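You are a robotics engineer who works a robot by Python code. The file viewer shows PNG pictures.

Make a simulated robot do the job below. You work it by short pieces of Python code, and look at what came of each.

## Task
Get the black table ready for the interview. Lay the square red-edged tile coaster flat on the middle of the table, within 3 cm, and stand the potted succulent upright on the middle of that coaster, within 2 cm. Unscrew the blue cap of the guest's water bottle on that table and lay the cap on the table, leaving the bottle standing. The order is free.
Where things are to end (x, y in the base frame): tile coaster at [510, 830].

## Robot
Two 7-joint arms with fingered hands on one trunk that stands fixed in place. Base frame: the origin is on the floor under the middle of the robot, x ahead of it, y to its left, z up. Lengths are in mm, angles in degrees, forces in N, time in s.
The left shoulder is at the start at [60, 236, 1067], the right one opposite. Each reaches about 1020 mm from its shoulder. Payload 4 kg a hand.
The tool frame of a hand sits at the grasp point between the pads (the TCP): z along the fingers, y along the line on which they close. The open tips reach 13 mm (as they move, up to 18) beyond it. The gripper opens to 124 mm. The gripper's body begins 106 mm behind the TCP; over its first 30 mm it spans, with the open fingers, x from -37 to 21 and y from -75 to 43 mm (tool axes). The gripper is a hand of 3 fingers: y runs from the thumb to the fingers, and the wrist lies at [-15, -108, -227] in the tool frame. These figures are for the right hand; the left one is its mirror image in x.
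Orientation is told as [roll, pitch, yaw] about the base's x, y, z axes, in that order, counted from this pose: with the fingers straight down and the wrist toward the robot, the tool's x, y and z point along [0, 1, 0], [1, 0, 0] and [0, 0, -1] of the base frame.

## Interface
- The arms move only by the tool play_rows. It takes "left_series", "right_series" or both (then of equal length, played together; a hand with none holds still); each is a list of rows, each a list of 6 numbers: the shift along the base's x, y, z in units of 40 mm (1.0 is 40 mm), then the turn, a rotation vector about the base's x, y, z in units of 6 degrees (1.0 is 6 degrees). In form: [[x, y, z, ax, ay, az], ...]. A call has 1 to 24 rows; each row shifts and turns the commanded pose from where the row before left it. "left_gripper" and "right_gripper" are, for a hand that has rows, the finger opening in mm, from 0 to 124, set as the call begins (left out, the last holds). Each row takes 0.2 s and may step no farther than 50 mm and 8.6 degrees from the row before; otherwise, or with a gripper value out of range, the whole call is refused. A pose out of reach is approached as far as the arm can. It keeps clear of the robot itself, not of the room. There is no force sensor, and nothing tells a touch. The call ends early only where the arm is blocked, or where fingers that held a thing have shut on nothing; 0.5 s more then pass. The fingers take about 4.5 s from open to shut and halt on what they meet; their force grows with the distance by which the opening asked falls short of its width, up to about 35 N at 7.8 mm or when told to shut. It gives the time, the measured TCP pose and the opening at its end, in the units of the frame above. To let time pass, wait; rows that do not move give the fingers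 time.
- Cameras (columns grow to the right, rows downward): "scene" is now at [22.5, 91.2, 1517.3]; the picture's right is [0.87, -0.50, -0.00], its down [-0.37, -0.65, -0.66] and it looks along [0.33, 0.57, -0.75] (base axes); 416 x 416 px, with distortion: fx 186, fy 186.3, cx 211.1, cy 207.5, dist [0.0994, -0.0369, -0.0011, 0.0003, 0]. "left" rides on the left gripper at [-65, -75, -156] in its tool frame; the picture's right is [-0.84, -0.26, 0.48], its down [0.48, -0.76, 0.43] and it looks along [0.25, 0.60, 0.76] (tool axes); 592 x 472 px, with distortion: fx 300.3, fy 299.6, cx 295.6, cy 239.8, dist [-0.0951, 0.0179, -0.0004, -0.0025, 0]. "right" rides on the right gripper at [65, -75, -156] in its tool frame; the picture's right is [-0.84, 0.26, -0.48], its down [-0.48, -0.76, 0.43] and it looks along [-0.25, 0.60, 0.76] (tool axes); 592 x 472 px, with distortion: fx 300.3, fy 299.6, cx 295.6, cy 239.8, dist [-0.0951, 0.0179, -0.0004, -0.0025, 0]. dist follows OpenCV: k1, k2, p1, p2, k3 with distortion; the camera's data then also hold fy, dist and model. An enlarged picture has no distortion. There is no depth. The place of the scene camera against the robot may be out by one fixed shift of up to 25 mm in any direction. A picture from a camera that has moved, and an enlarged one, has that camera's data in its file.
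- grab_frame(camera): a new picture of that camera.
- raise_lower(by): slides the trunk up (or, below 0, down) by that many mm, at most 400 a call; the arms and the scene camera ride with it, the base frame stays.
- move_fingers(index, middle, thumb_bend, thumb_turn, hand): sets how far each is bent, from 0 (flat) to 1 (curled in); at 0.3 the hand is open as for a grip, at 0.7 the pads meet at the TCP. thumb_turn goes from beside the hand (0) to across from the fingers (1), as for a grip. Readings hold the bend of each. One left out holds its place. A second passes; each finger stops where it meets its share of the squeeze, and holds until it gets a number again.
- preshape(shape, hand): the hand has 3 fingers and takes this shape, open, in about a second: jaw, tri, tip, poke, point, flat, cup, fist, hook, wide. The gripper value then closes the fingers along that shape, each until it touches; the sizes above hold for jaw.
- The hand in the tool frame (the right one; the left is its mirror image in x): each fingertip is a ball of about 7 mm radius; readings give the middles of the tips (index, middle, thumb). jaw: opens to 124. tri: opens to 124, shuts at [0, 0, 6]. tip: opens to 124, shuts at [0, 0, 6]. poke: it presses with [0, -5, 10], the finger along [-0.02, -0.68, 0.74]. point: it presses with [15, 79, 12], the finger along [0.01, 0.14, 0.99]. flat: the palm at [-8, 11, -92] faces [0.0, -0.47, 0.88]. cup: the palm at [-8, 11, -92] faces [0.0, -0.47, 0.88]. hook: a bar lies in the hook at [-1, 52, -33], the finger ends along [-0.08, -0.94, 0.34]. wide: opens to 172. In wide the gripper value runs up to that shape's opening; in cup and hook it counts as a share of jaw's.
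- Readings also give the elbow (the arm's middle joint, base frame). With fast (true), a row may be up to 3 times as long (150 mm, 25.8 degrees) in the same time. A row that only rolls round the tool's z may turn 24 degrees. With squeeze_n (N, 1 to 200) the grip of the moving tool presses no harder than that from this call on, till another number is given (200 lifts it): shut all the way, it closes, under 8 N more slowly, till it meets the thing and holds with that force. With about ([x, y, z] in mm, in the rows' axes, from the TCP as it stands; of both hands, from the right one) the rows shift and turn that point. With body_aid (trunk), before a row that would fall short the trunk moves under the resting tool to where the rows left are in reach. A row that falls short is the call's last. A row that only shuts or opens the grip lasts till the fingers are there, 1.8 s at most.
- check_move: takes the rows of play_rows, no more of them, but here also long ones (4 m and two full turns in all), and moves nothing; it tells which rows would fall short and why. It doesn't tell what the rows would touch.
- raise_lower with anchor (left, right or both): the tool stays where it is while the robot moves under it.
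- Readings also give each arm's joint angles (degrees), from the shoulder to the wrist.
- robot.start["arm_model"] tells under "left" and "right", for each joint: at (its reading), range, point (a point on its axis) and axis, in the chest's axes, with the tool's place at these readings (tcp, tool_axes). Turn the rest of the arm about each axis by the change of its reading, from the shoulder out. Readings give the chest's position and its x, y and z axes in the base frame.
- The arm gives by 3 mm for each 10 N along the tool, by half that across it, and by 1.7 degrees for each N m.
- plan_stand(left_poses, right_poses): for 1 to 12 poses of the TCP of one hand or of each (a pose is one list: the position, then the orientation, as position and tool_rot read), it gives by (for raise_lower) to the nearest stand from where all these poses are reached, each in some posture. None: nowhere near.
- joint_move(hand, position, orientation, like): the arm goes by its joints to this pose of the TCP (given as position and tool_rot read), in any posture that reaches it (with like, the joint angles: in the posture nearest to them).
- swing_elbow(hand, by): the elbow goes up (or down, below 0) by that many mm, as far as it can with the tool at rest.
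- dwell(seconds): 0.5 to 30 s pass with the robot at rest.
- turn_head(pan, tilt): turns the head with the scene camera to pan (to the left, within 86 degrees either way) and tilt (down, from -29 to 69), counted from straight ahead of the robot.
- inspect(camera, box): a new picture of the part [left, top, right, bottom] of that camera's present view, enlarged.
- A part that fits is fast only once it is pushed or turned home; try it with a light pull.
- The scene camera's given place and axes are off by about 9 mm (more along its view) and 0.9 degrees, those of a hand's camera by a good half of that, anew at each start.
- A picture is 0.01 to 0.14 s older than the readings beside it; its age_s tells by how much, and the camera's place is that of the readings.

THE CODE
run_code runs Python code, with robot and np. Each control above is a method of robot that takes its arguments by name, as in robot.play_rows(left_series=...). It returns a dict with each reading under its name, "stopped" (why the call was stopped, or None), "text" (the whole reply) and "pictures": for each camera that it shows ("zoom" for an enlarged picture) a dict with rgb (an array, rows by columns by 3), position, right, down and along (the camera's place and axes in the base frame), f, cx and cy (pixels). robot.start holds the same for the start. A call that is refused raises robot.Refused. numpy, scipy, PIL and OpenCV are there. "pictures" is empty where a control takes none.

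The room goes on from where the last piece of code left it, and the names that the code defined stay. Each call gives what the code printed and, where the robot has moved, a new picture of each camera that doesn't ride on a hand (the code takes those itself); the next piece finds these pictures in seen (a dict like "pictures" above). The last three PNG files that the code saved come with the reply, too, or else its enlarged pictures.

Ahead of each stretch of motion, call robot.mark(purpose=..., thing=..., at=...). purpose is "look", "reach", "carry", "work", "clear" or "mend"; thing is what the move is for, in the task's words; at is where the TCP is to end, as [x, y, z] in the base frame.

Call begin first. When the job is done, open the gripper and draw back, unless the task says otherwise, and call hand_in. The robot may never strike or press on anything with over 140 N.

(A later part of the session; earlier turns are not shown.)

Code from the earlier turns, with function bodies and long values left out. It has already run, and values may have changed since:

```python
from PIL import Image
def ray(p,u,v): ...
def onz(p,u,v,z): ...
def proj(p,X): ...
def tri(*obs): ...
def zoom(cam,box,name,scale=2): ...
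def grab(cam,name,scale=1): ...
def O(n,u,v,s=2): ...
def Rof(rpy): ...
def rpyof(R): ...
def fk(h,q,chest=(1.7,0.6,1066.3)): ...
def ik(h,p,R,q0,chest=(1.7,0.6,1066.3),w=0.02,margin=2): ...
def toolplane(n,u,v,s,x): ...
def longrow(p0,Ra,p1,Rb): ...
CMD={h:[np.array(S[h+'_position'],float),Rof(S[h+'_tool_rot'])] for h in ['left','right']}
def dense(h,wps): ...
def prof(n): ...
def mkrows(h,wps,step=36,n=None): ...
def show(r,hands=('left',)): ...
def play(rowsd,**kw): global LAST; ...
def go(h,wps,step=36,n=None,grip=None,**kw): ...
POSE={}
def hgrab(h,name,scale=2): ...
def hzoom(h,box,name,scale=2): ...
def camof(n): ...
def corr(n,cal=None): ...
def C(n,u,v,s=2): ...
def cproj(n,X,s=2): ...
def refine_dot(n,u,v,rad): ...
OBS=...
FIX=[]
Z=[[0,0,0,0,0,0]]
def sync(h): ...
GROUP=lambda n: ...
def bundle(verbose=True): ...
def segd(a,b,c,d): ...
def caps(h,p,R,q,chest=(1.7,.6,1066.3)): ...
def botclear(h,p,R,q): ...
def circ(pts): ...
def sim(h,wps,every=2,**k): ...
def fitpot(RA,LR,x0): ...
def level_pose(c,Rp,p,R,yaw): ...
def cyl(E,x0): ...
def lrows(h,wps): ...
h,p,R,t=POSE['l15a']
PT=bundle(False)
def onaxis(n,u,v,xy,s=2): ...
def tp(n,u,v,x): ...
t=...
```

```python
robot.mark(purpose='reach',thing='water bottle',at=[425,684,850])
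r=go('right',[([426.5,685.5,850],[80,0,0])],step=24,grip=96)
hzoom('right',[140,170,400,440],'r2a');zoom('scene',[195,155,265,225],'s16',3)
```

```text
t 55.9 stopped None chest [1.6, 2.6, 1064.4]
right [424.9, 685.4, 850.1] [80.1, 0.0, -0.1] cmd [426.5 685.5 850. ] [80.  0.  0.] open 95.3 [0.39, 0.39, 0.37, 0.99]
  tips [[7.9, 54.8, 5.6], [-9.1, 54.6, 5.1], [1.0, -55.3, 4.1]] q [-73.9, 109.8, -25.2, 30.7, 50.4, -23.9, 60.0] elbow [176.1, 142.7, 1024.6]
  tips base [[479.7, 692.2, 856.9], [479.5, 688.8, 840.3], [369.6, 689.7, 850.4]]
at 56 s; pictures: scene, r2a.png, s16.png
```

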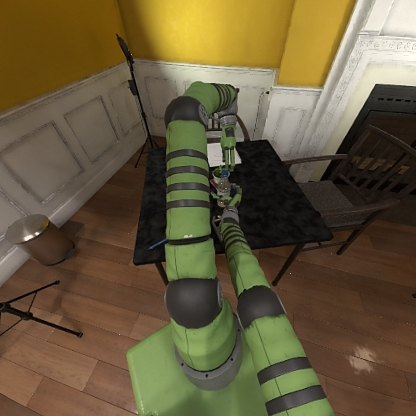

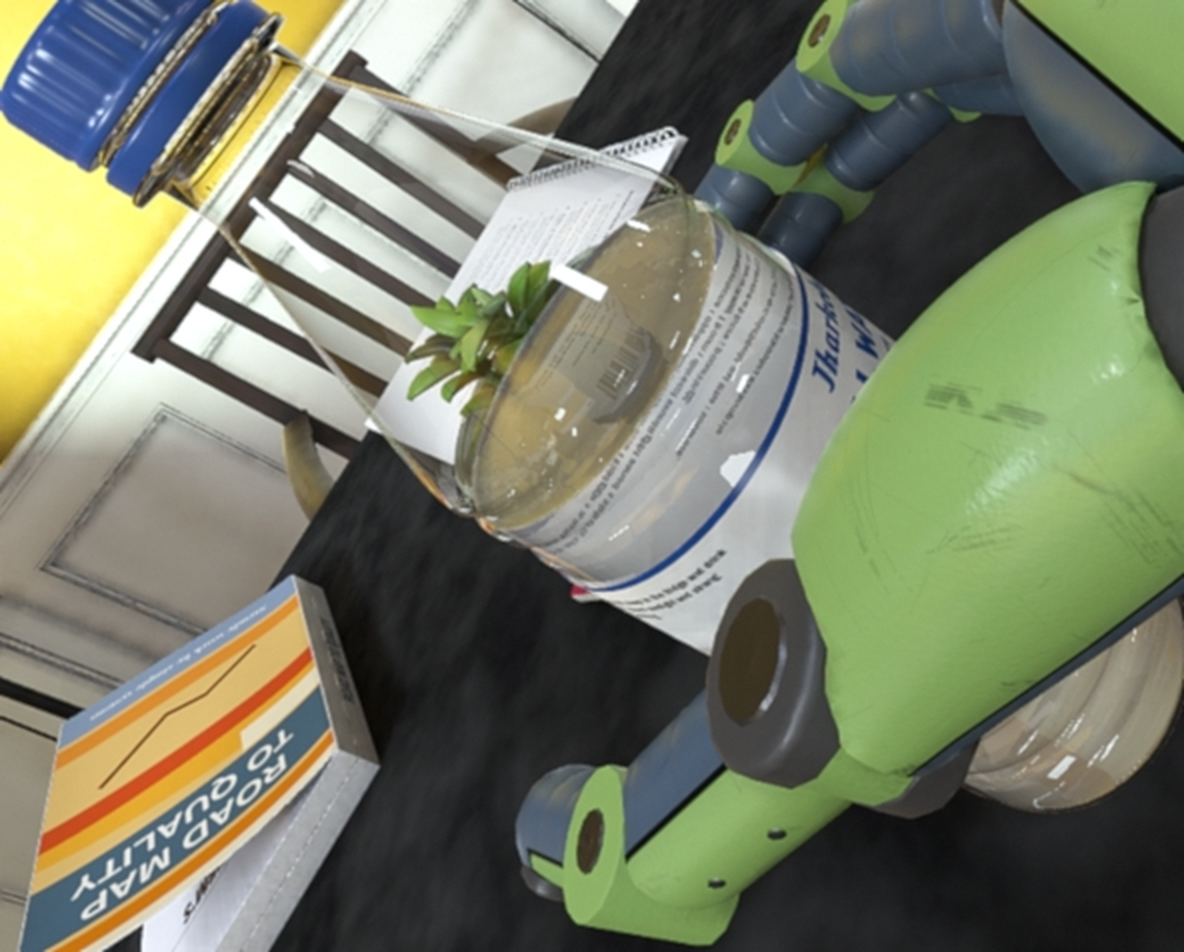

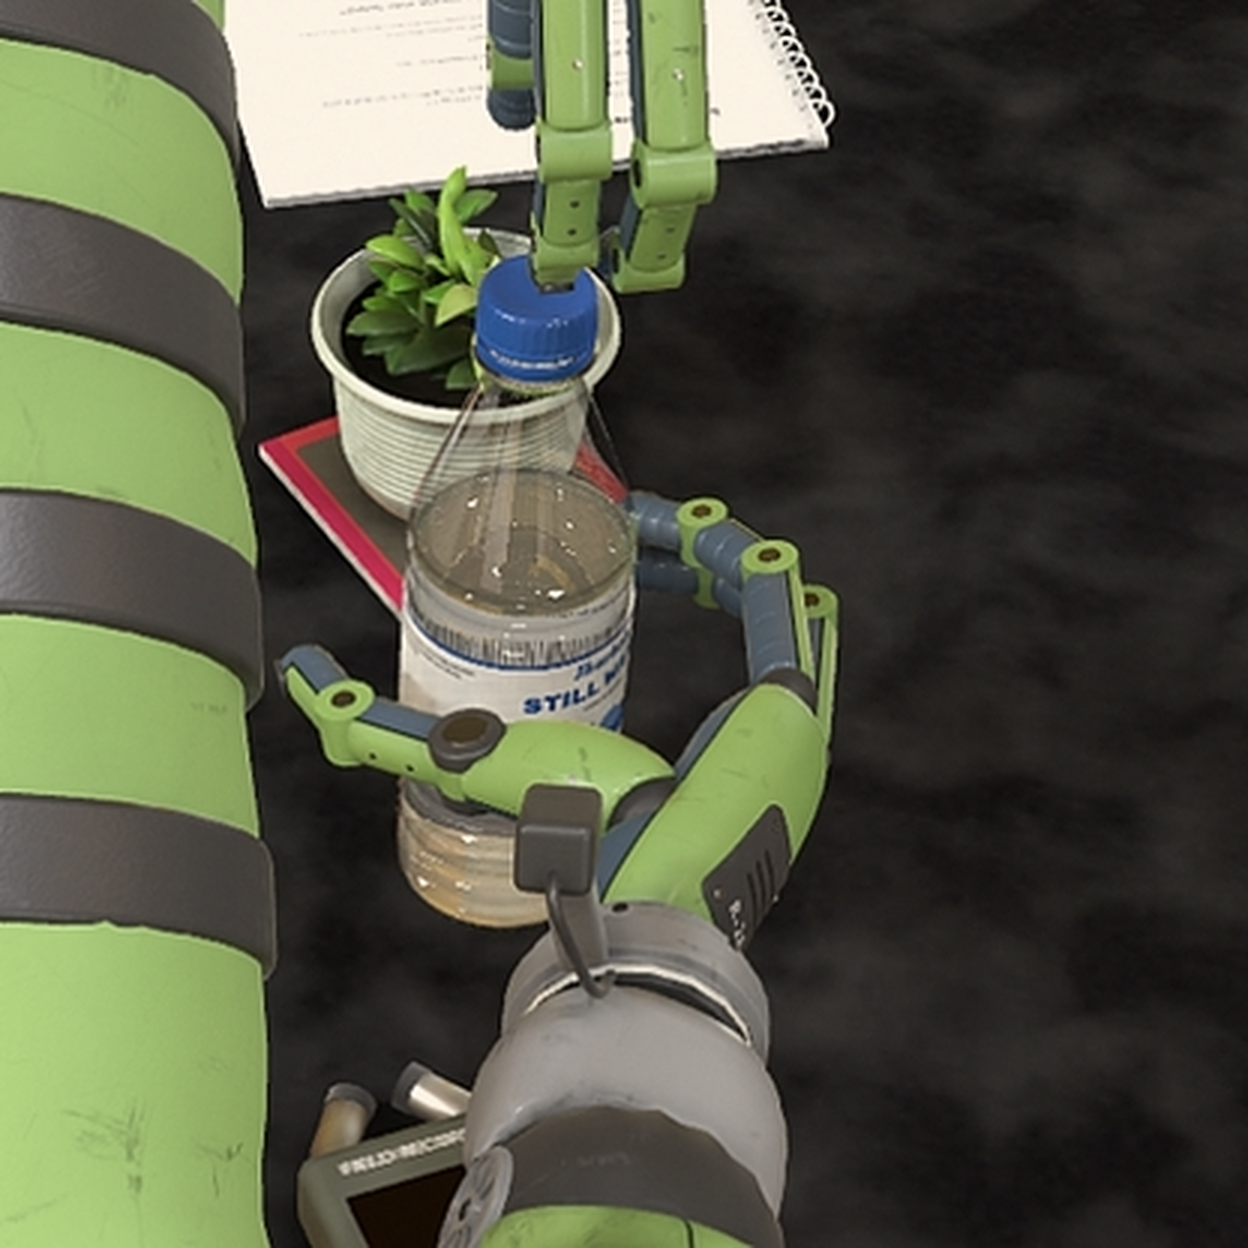

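```python
r=play({'right':Z},right_gripper=40,squeeze_n=30)
robot.mark(purpose='reach',thing='blue cap',at=[440,705,966])
r=robot.move_fingers(index=.36,middle=.36,thumb_bend=.78,hand='left');LAST=r;show(r,['left','right'])
hzoom('left',[200,180,440,400],'l16a');hgrab('right','r3');zoom('scene',[185,120,275,225],'s17',3)
```

```text
t 57.3 stopped None chest [1.6, 2.6, 1064.4]
right [425.5, 685.2, 850.5] [80.1, 0.0, -0.1] cmd [426.5 685.5 850. ] [80.  0.  0.] open 77.6 [0.5, 0.49, 0.4, 1.0]
  tips [[7.6, 38.2, 5.7], [-8.9, 38.4, 5.3], [-0.2, -39.5, 8.7]] q [-74.0, 109.6, -25.3, 31.2, 50.0, -24.0, 60.4] elbow [175.3, 143.9, 1026.4]
  tips base [[463.7, 692.1, 857.0], [463.9, 688.8, 840.8], [386.0, 693.8, 848.8]]
t 58.7 stopped None chest [1.5, 2.6, 1064.4]
left [432.9, 679.9, 1004.6] [0.2, -0.1, -109.3] cmd [ 430.5  679.5 1003. ] [   0.    0. -110.] open 32.3 [0.36, 0.36, 0.77, 1.0]
  tips [[-8.0, 60.2, 4.3], [9.2, 60.4, 5.3], [-6.5, 11.6, 5.8]] q [57.2, 32.3, 18.7, 61.1, -5.9, 106.5, -147.6] elbow [203.7, 531.3, 1292.5]
  tips base [[405.5, 625.7, 1000.4], [421.6, 619.8, 999.4], [422.9, 671.1, 998.8]]
right [425.5, 685.1, 850.4] [80.0, 0.0, -0.1] cmd [426.5 685.5 850. ] [80.  0.  0.] open 77.5 [0.5, 0.49, 0.41, 1.0]
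  tips [[7.6, 38.2, 5.7], [-8.9, 38.4, 5.3], [0.2, -43.6, 7.4]] q [-74.0, 109.6, -25.2, 31.3, 50.1, -23.9, 60.4] elbow [175.3, 143.9, 1026.4]
  tips base [[463.7, 692.0, 856.9], [463.9, 688.7, 840.7], [381.9, 692.5, 849.3]]
at 59 s; pictures: scene, l16a.png, r3.png, s17.png
```

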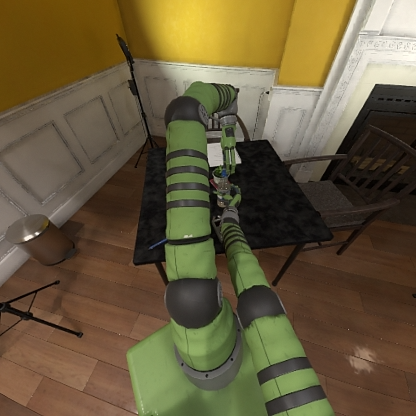

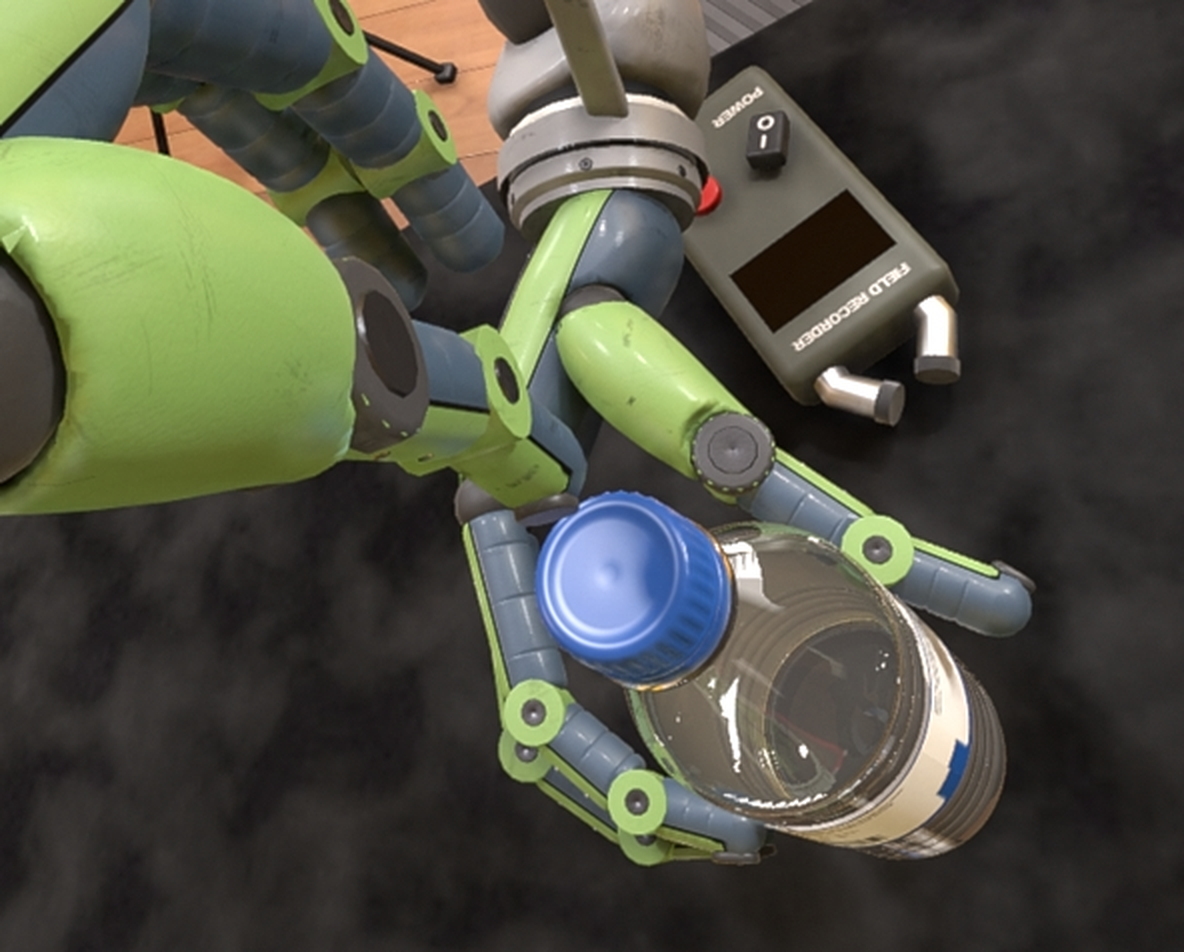

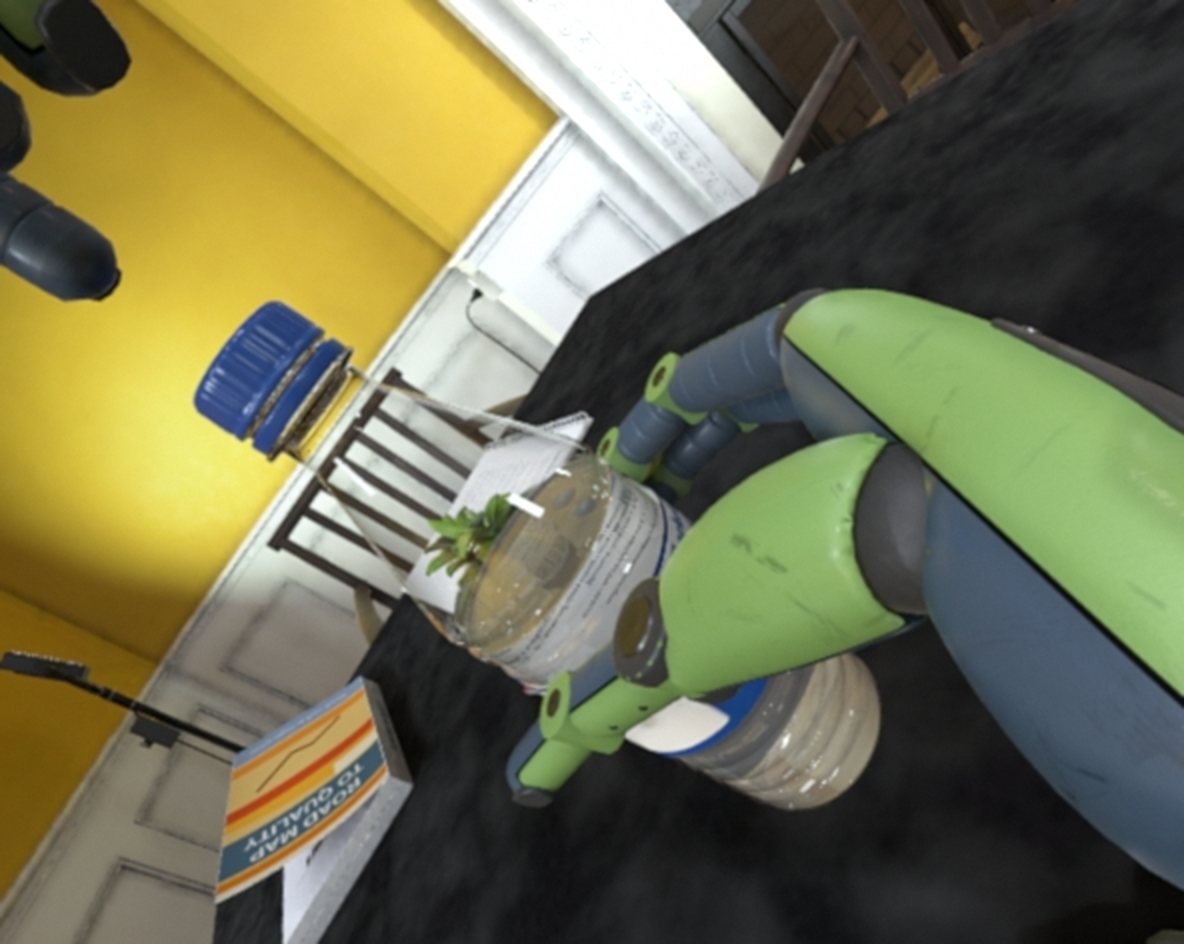

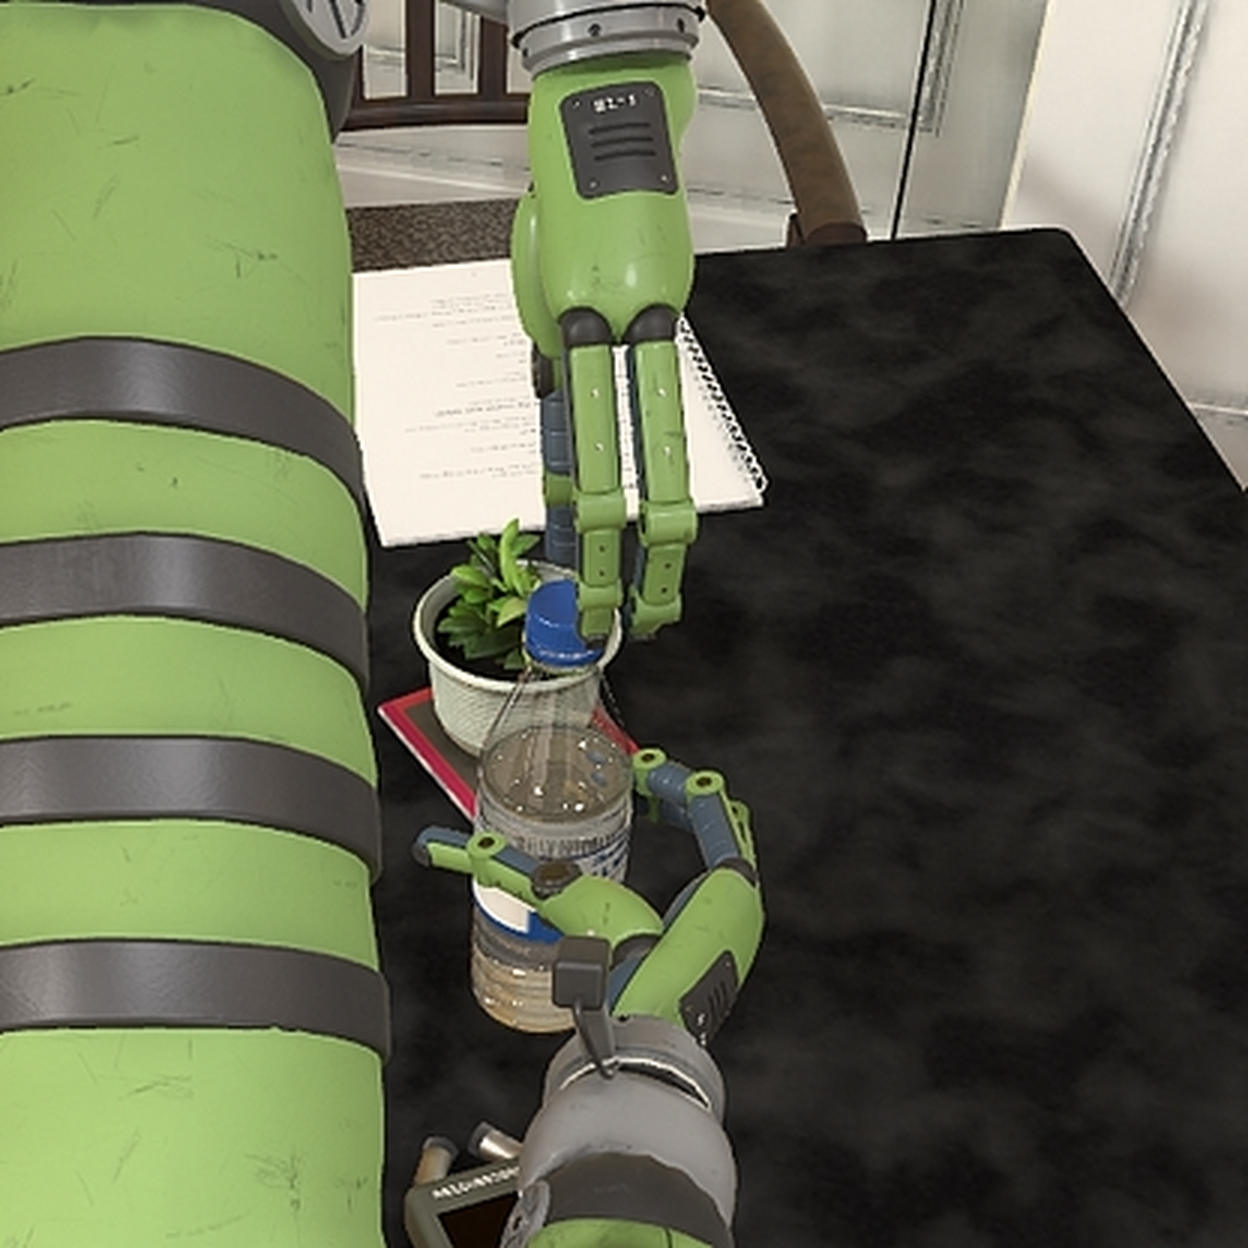

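```python
for x in [-13,-15,-17]: print(x,'ip',tp('l16a',505,380,x))
h,p,R,t=POSE['l16a'];print(cproj('l16a',p+t@R.T))
print('cap',onz(*C('l16a',611,572),966.5),onz(*C('l15a',619,503),966.5),tri(C('l16a',611,572),C('r3',232,352)))
print('thumb in r3',cproj('r3',p+t@R.T))
CAP=np.array([430,677.5,961.0]);G=np.array([0,32,5.5])
def cappose(a,dz=0,pit=0): 
    R=Rof([0,pit,a]);return CAP+[0,0,dz]-R@G,[0,pit,a]
for y0 in [-110,-100,-90]:
    lw=[cappose(a) for a in list(range(y0,251,20))]
    t=robot.check_move(left_series=lrows('left',lw))['text'].split('\n')[0]
    print(y0,len(lw),t[:200])
```

```text
-13 ip [-13.   18.6 -12.9]
-15 ip [-15.   15.  -18.6]
-17 ip [-17.   11.3 -24.3]
[[463.2 237.1]
 [387.7 284.4]
 [537.7 477.4]]
cap [428.7 675.5 966.5] [429.6 676.8 966.5] (array([429.3, 674.9, 966.5]), [np.float64(0.7258597538575579), np.float64(0.7258597538572971)])
thumb in r3 [[-53.1 124.5]
 [ 54.7  48.2]
 [ 68.8 269.2]]
-110 19 left hand would fall short: row 17, 18, 19 (row 17: the arm would meet the other arm; short by 2.0 mm and 5.0 degrees; another posture of the arm reaches the last pose; with body_aid the robot looks f
-100 18 left hand would fall short: row 17, 18 (row 17: the arm would meet the other arm; short by 8.0 mm and 15.0 degrees; another posture of the arm reaches the last pose; with body_aid the robot looks for 
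-90 18 left hand would fall short: row 16, 17, 18 (row 16: the arm would meet the other arm; short by 2.0 mm and 5.0 degrees; another posture of the arm reaches the last pose; with body_aid the robot looks f
at 59 s; pictures: scene
```

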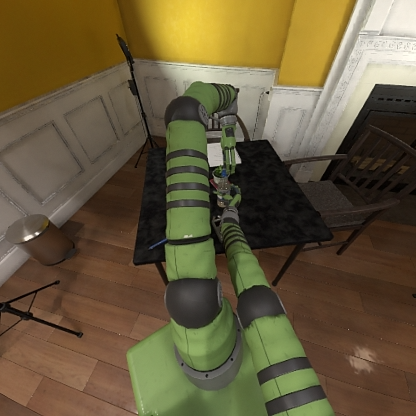

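```python
r=robot.move_fingers(thumb_bend=.73,hand='left');LAST=r
CAP=np.array([428,675.3,960.0]);G=np.array([0,31,5.5])
r=go('left',[cappose(-110,24),cappose(-110,0)],step=14,squeeze_n=200)
hzoom('left',[230,200,370,330],'l17a');hzoom('right',[50,100,220,260],'r4a')
h,p,R,t=POSE['l17a'];print(p+R@G)
```

```text
t 61.1 stopped None chest [1.6, 2.7, 1064.4]
left [439.0, 703.3, 966.0] [0.2, -0.1, -109.3] cmd [438.6 704.4 965.5] [   0.    0. -110.] open 45.2 [0.36, 0.36, 0.72, 1.0]
  tips [[-8.0, 60.2, 4.3], [9.2, 60.4, 5.3], [-3.9, -0.1, 7.5]] q [57.3, 38.2, 17.9, 55.2, -7.6, 106.6, -149.5] elbow [218.3, 544.5, 1259.1]
  tips base [[411.6, 649.1, 961.8], [427.7, 643.2, 960.8], [435.4, 704.7, 958.5]]
[428.8 674.  960.6]
at 61 s; pictures: scene, l17a.png, r4a.png
```

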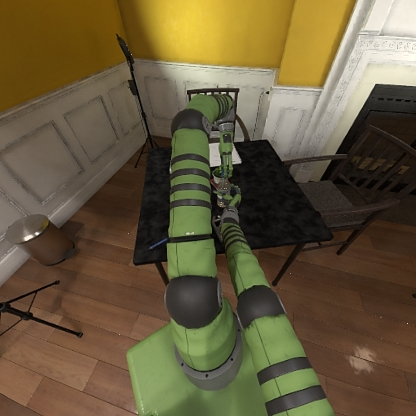

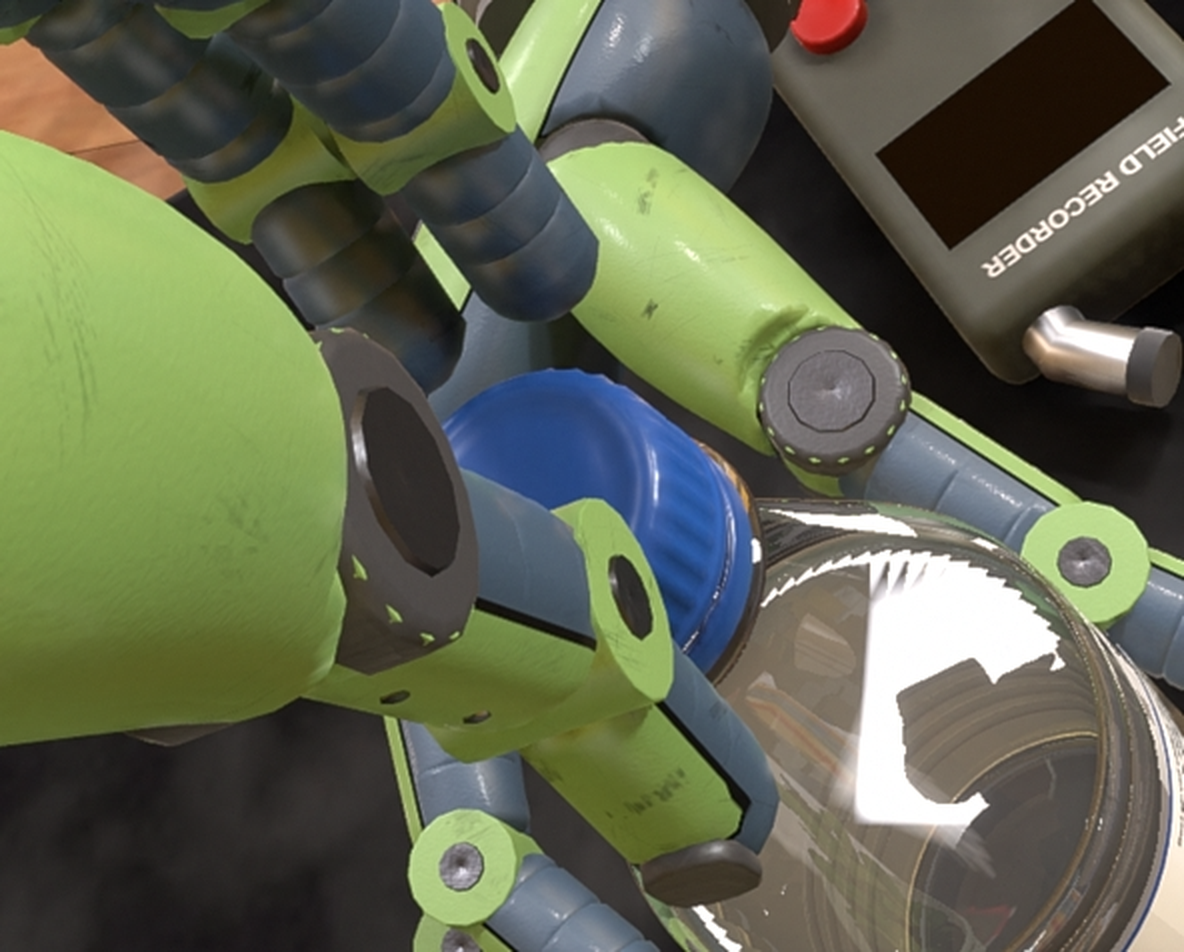

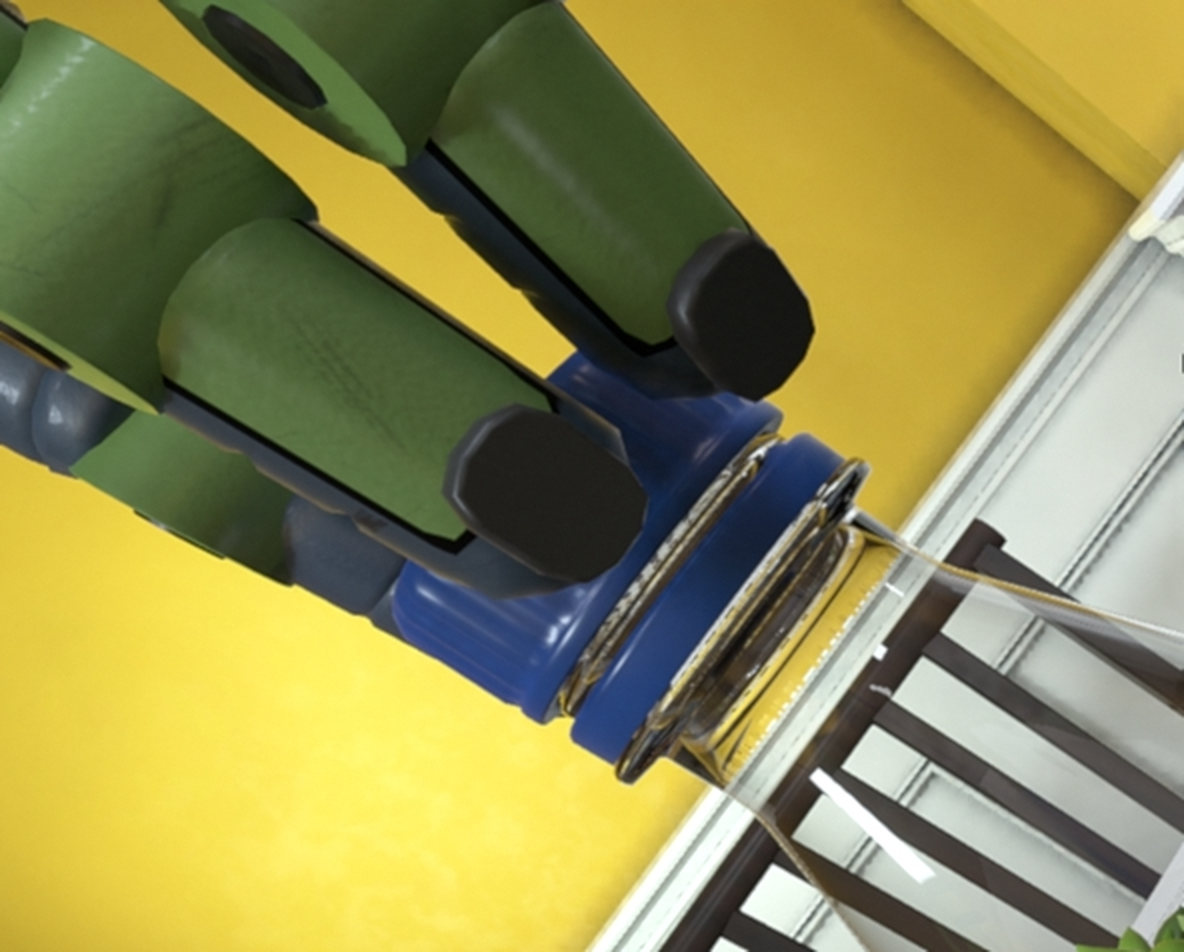

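```python
from PIL import ImageDraw
def overlay(n,circles,pts=(),s=2):
    im=Image.open(n+'.png').convert('RGB');d=ImageDraw.Draw(im);th=np.linspace(0,2*np.pi,60)
    for c_,r_ in circles:
        uv=cproj(n,np.array(c_)+np.c_[np.cos(th),np.sin(th),0*th]*r_,s);d.line([tuple(x) for x in uv],fill='red',width=1)
    for X in pts:
        u,v=cproj(n,X,s)[0];d.ellipse([u-4,v-4,u+4,v+4],outline='red')
    im.save('ov_'+n+'.png')
c0=np.array([429,675.3,966.5])
for n in ['l17a','r4a']: overlay(n,[(c0-[0,0,1],14.5),(c0-[0,0,12.5],15.5)],list(p+t@R.T)+[c0])
print(R.T@(c0-p))
```

```text
[-0.2 29.7 -0.4]
at 61 s; pictures: ov_l17a.png, ov_r4a.png
```

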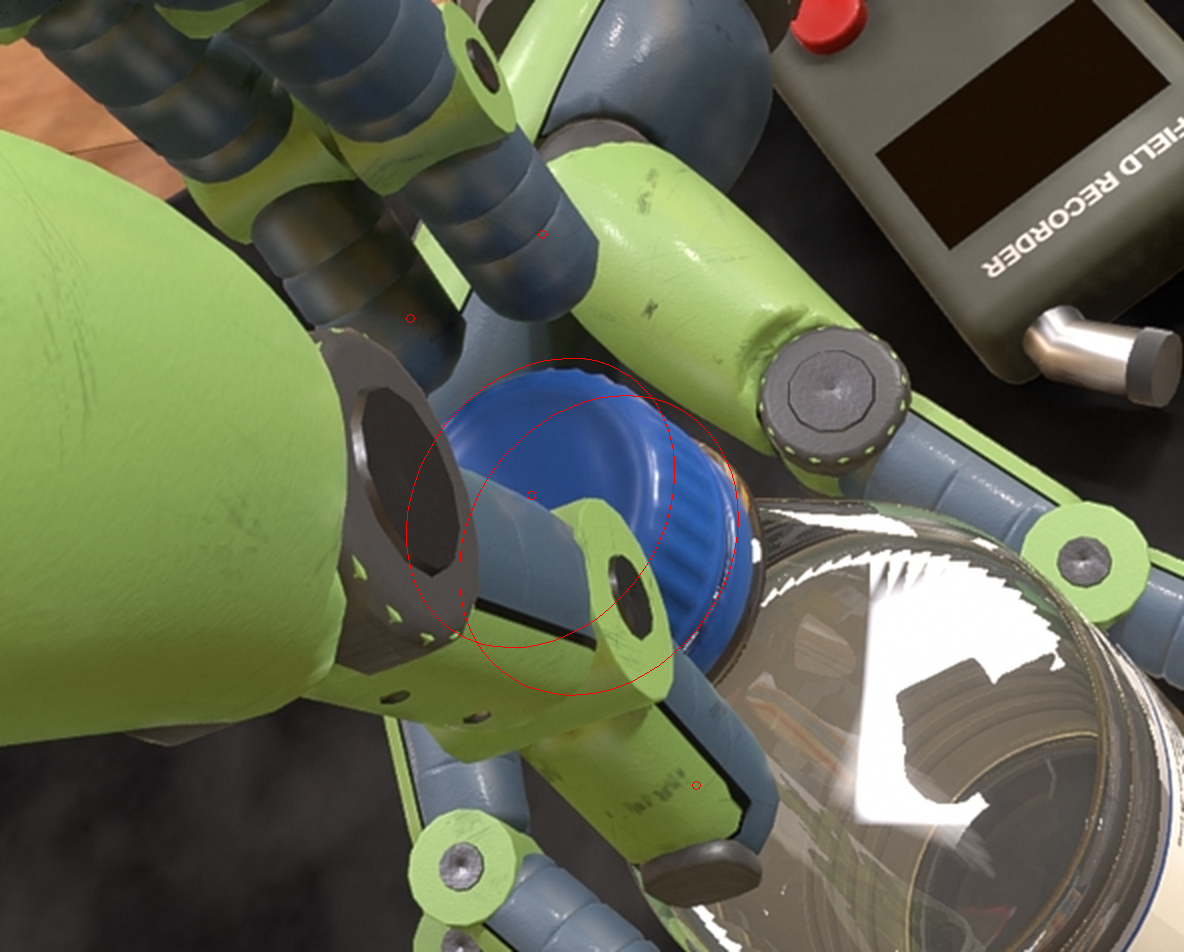

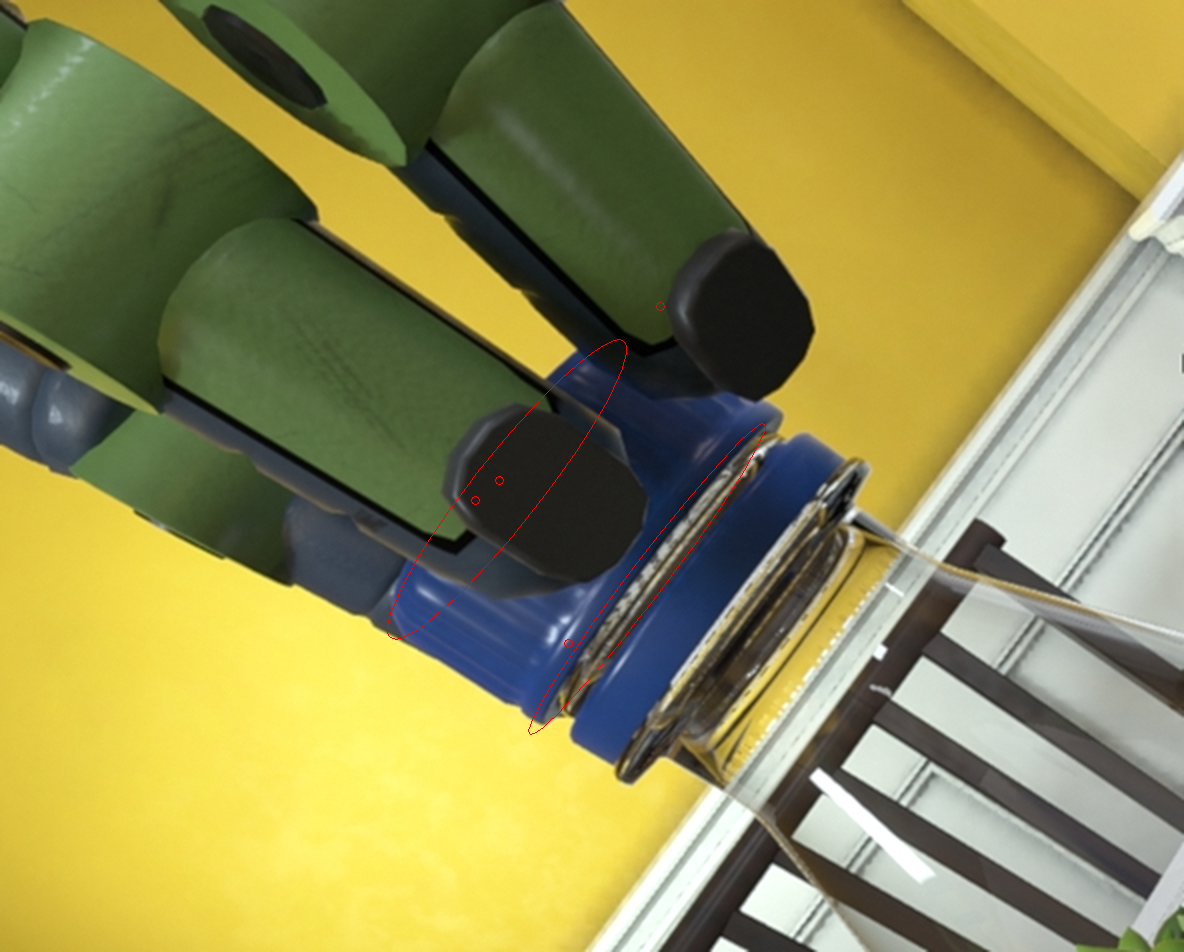

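```python
CAP=np.array([428.8,676.8,960.0])
r=go('left',[cappose(-110,0)],n=1)
r=robot.move_fingers(index=.53,middle=.53,thumb_bend=.85,hand='left');LAST=r;show(r,['left','right'])
hzoom('left',[230,200,370,330],'l18a');hzoom('right',[50,100,220,260],'r5a');hgrab('right','r5')
h,p,R,t=POSE['l18a'];print(circ(t))
```

```text
t 61.7 stopped None chest [1.6, 2.7, 1064.4]
left [442.0, 705.2, 967.0] [0.2, -0.1, -109.3] cmd [439.4 705.9 965.5] [   0.    0. -110.] open 45.2 [0.36, 0.36, 0.72, 1.0]
  tips [[-8.0, 60.2, 4.3], [9.2, 60.4, 5.3], [-3.9, -0.1, 7.5]] q [57.2, 38.5, 17.9, 54.6, -7.7, 106.9, -149.5] elbow [219.9, 546.7, 1257.0]
  tips base [[414.6, 651.0, 962.8], [430.7, 645.1, 961.8], [438.4, 706.6, 959.5]]
t 63.0 stopped None chest [1.6, 2.5, 1064.4]
left [442.1, 705.0, 966.7] [0.3, -0.1, -109.5] cmd [439.4 705.9 965.5] [   0.    0. -110.] open 20.3 [0.43, 0.44, 0.79, 0.98]
  tips [[-11.6, 47.6, 5.7], [10.1, 47.1, 5.6], [-8.8, 11.7, 5.8]] q [57.2, 38.6, 18.0, 54.4, -7.7, 107.2, -149.7] elbow [218.0, 545.6, 1256.6]
  tips base [[415.3, 664.0, 961.0], [435.9, 657.2, 961.2], [429.9, 696.9, 960.9]]
right [425.7, 685.2, 850.9] [80.1, -0.2, 0.0] cmd [426.5 685.5 850. ] [80.  0.  0.] open 76.5 [0.5, 0.5, 0.4, 1.0]
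  tips [[7.3, 37.2, 6.0], [-8.9, 38.4, 5.3], [-0.5, -40.5, 8.7]] q [-73.9, 109.6, -25.4, 31.2, 49.6, -23.9, 60.9] elbow [176.3, 143.2, 1028.0]
  tips base [[462.9, 692.4, 857.2], [464.1, 688.9, 841.4], [385.2, 693.7, 848.8]]
(array([-1.1, 30.4]), np.float64(20.16722781440006))
at 63 s; pictures: scene, l18a.png, r5a.png, r5.png
```

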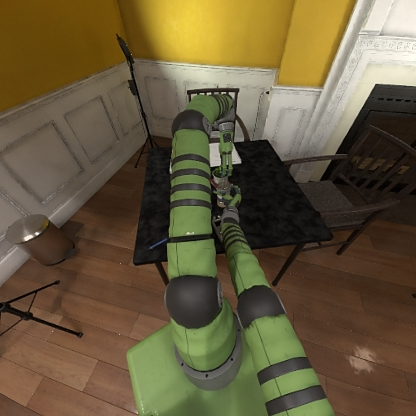

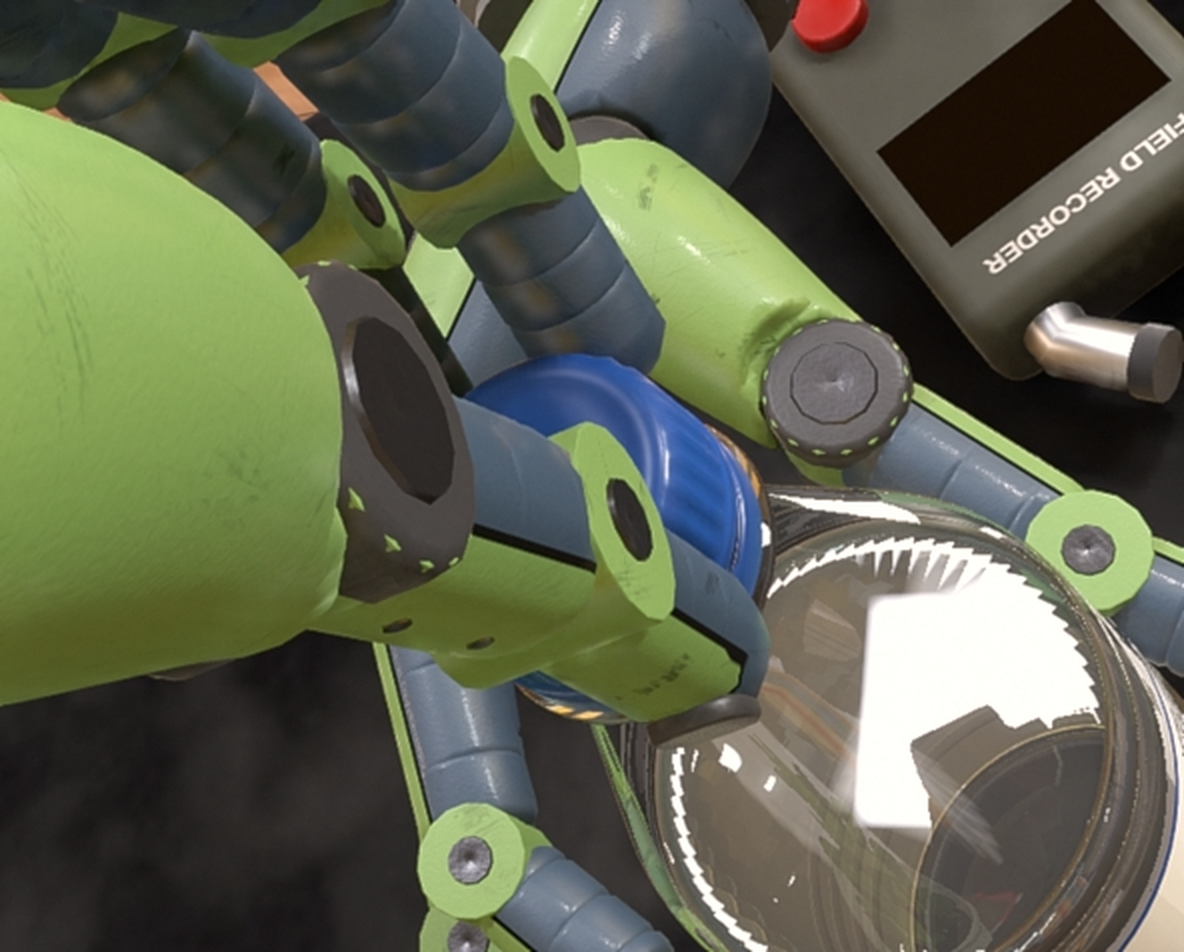

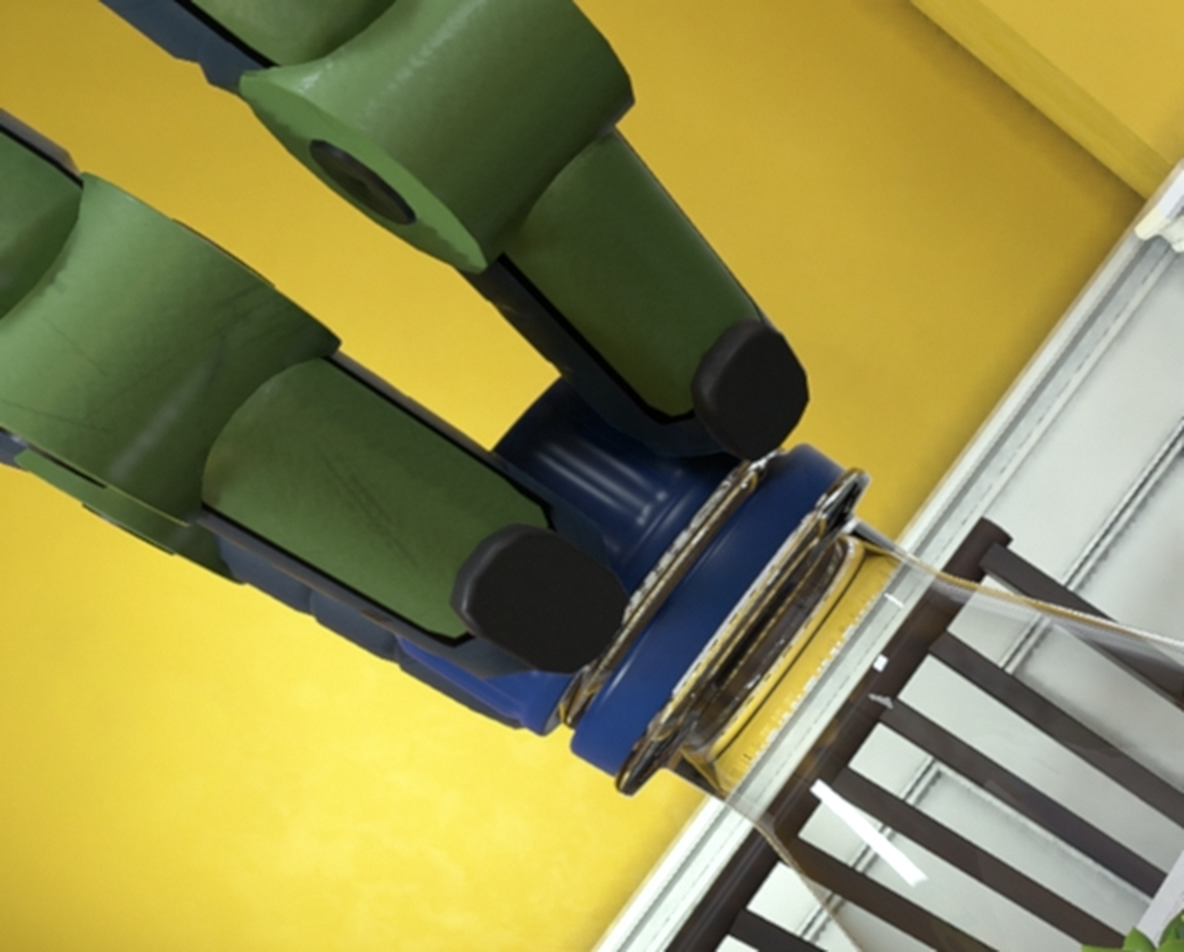

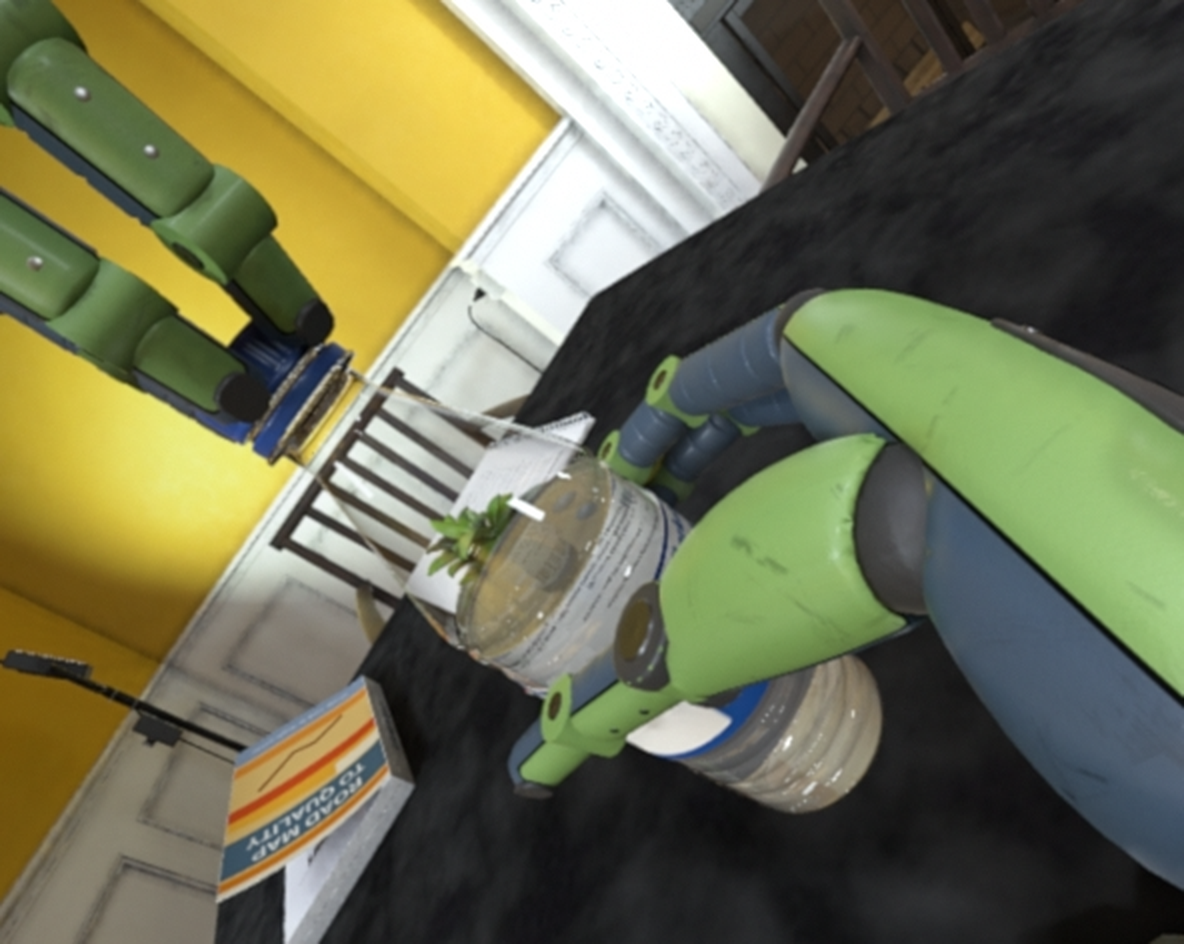

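```python
G=np.array([-1,30.5,5.5]);CAP=CMD['left'][0]+CMD['left'][1]@G;print(CAP)
YAW=-110
def turnrows(a1,shift,step=8.2):
    a0=YAW;n=1
    while np.diff(prof(n)).max()*abs(a1-a0)>step:n+=1
    c=CMD['left'][0]+CMD['left'][1]@G
    return lrows('left',[(c+np.array(shift)*s-Rof([0,0,a0+(a1-a0)*s])@G,[0,0,a0+(a1-a0)*s]) for s in prof(n)[1:]])
robot.mark(purpose='work',thing='blue cap',at=[459,683,969])
r=play({'left':turnrows(-55,[.3,-.5,.4],7)});YAW=-55
hzoom('left',[230,200,370,330],'l19a');hzoom('right',[50,100,220,260],'r6a');hgrab('right','r6')
h,p,R,t=POSE['l19a'];print(circ(t),p+R@G);show(r,['right'])
```

```text
[428.  677.6 960. ]
t 65.7 stopped None chest [1.1, 2.6, 1064.4]
left [412.3, 700.1, 965.5] [-0.2, -0.5, -54.7] cmd [411.7 702.7 965.9] [  0.   0. -55.] open 0.1 [0.48, 0.53, 0.88, 0.99]
  tips [[-9.9, 40.1, 5.3], [8.1, 34.3, 3.5], [-10.3, 34.3, -1.6]] q [67.6, 24.4, 14.3, 77.4, 18.1, 76.8, -117.1] elbow [144.1, 524.0, 1331.7]
  tips base [[427.4, 661.6, 960.6], [438.7, 676.8, 962.3], [423.7, 666.2, 967.4]]
(array([-1.1, 36.6]), np.float64(9.478146213687518)) [429.1 674.6 960.3]
t 65.7 stopped None chest [1.1, 2.6, 1064.4]
right [423.3, 687.4, 850.6] [79.7, 0.3, 0.3] cmd [426.5 685.5 850. ] [80.  0.  0.] open 76.3 [0.49, 0.49, 0.41, 0.99]
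  tips [[8.6, 39.7, 5.9], [-8.8, 40.1, 5.8], [0.5, -42.0, 7.6]] q [-73.8, 109.5, -25.1, 30.6, 50.5, -23.0, 59.6] elbow [176.8, 145.0, 1026.3]
  tips base [[463.0, 695.0, 857.8], [463.3, 691.7, 840.7], [381.3, 694.7, 850.0]]
at 66 s; pictures: scene, l19a.png, r6a.png, r6.png
```

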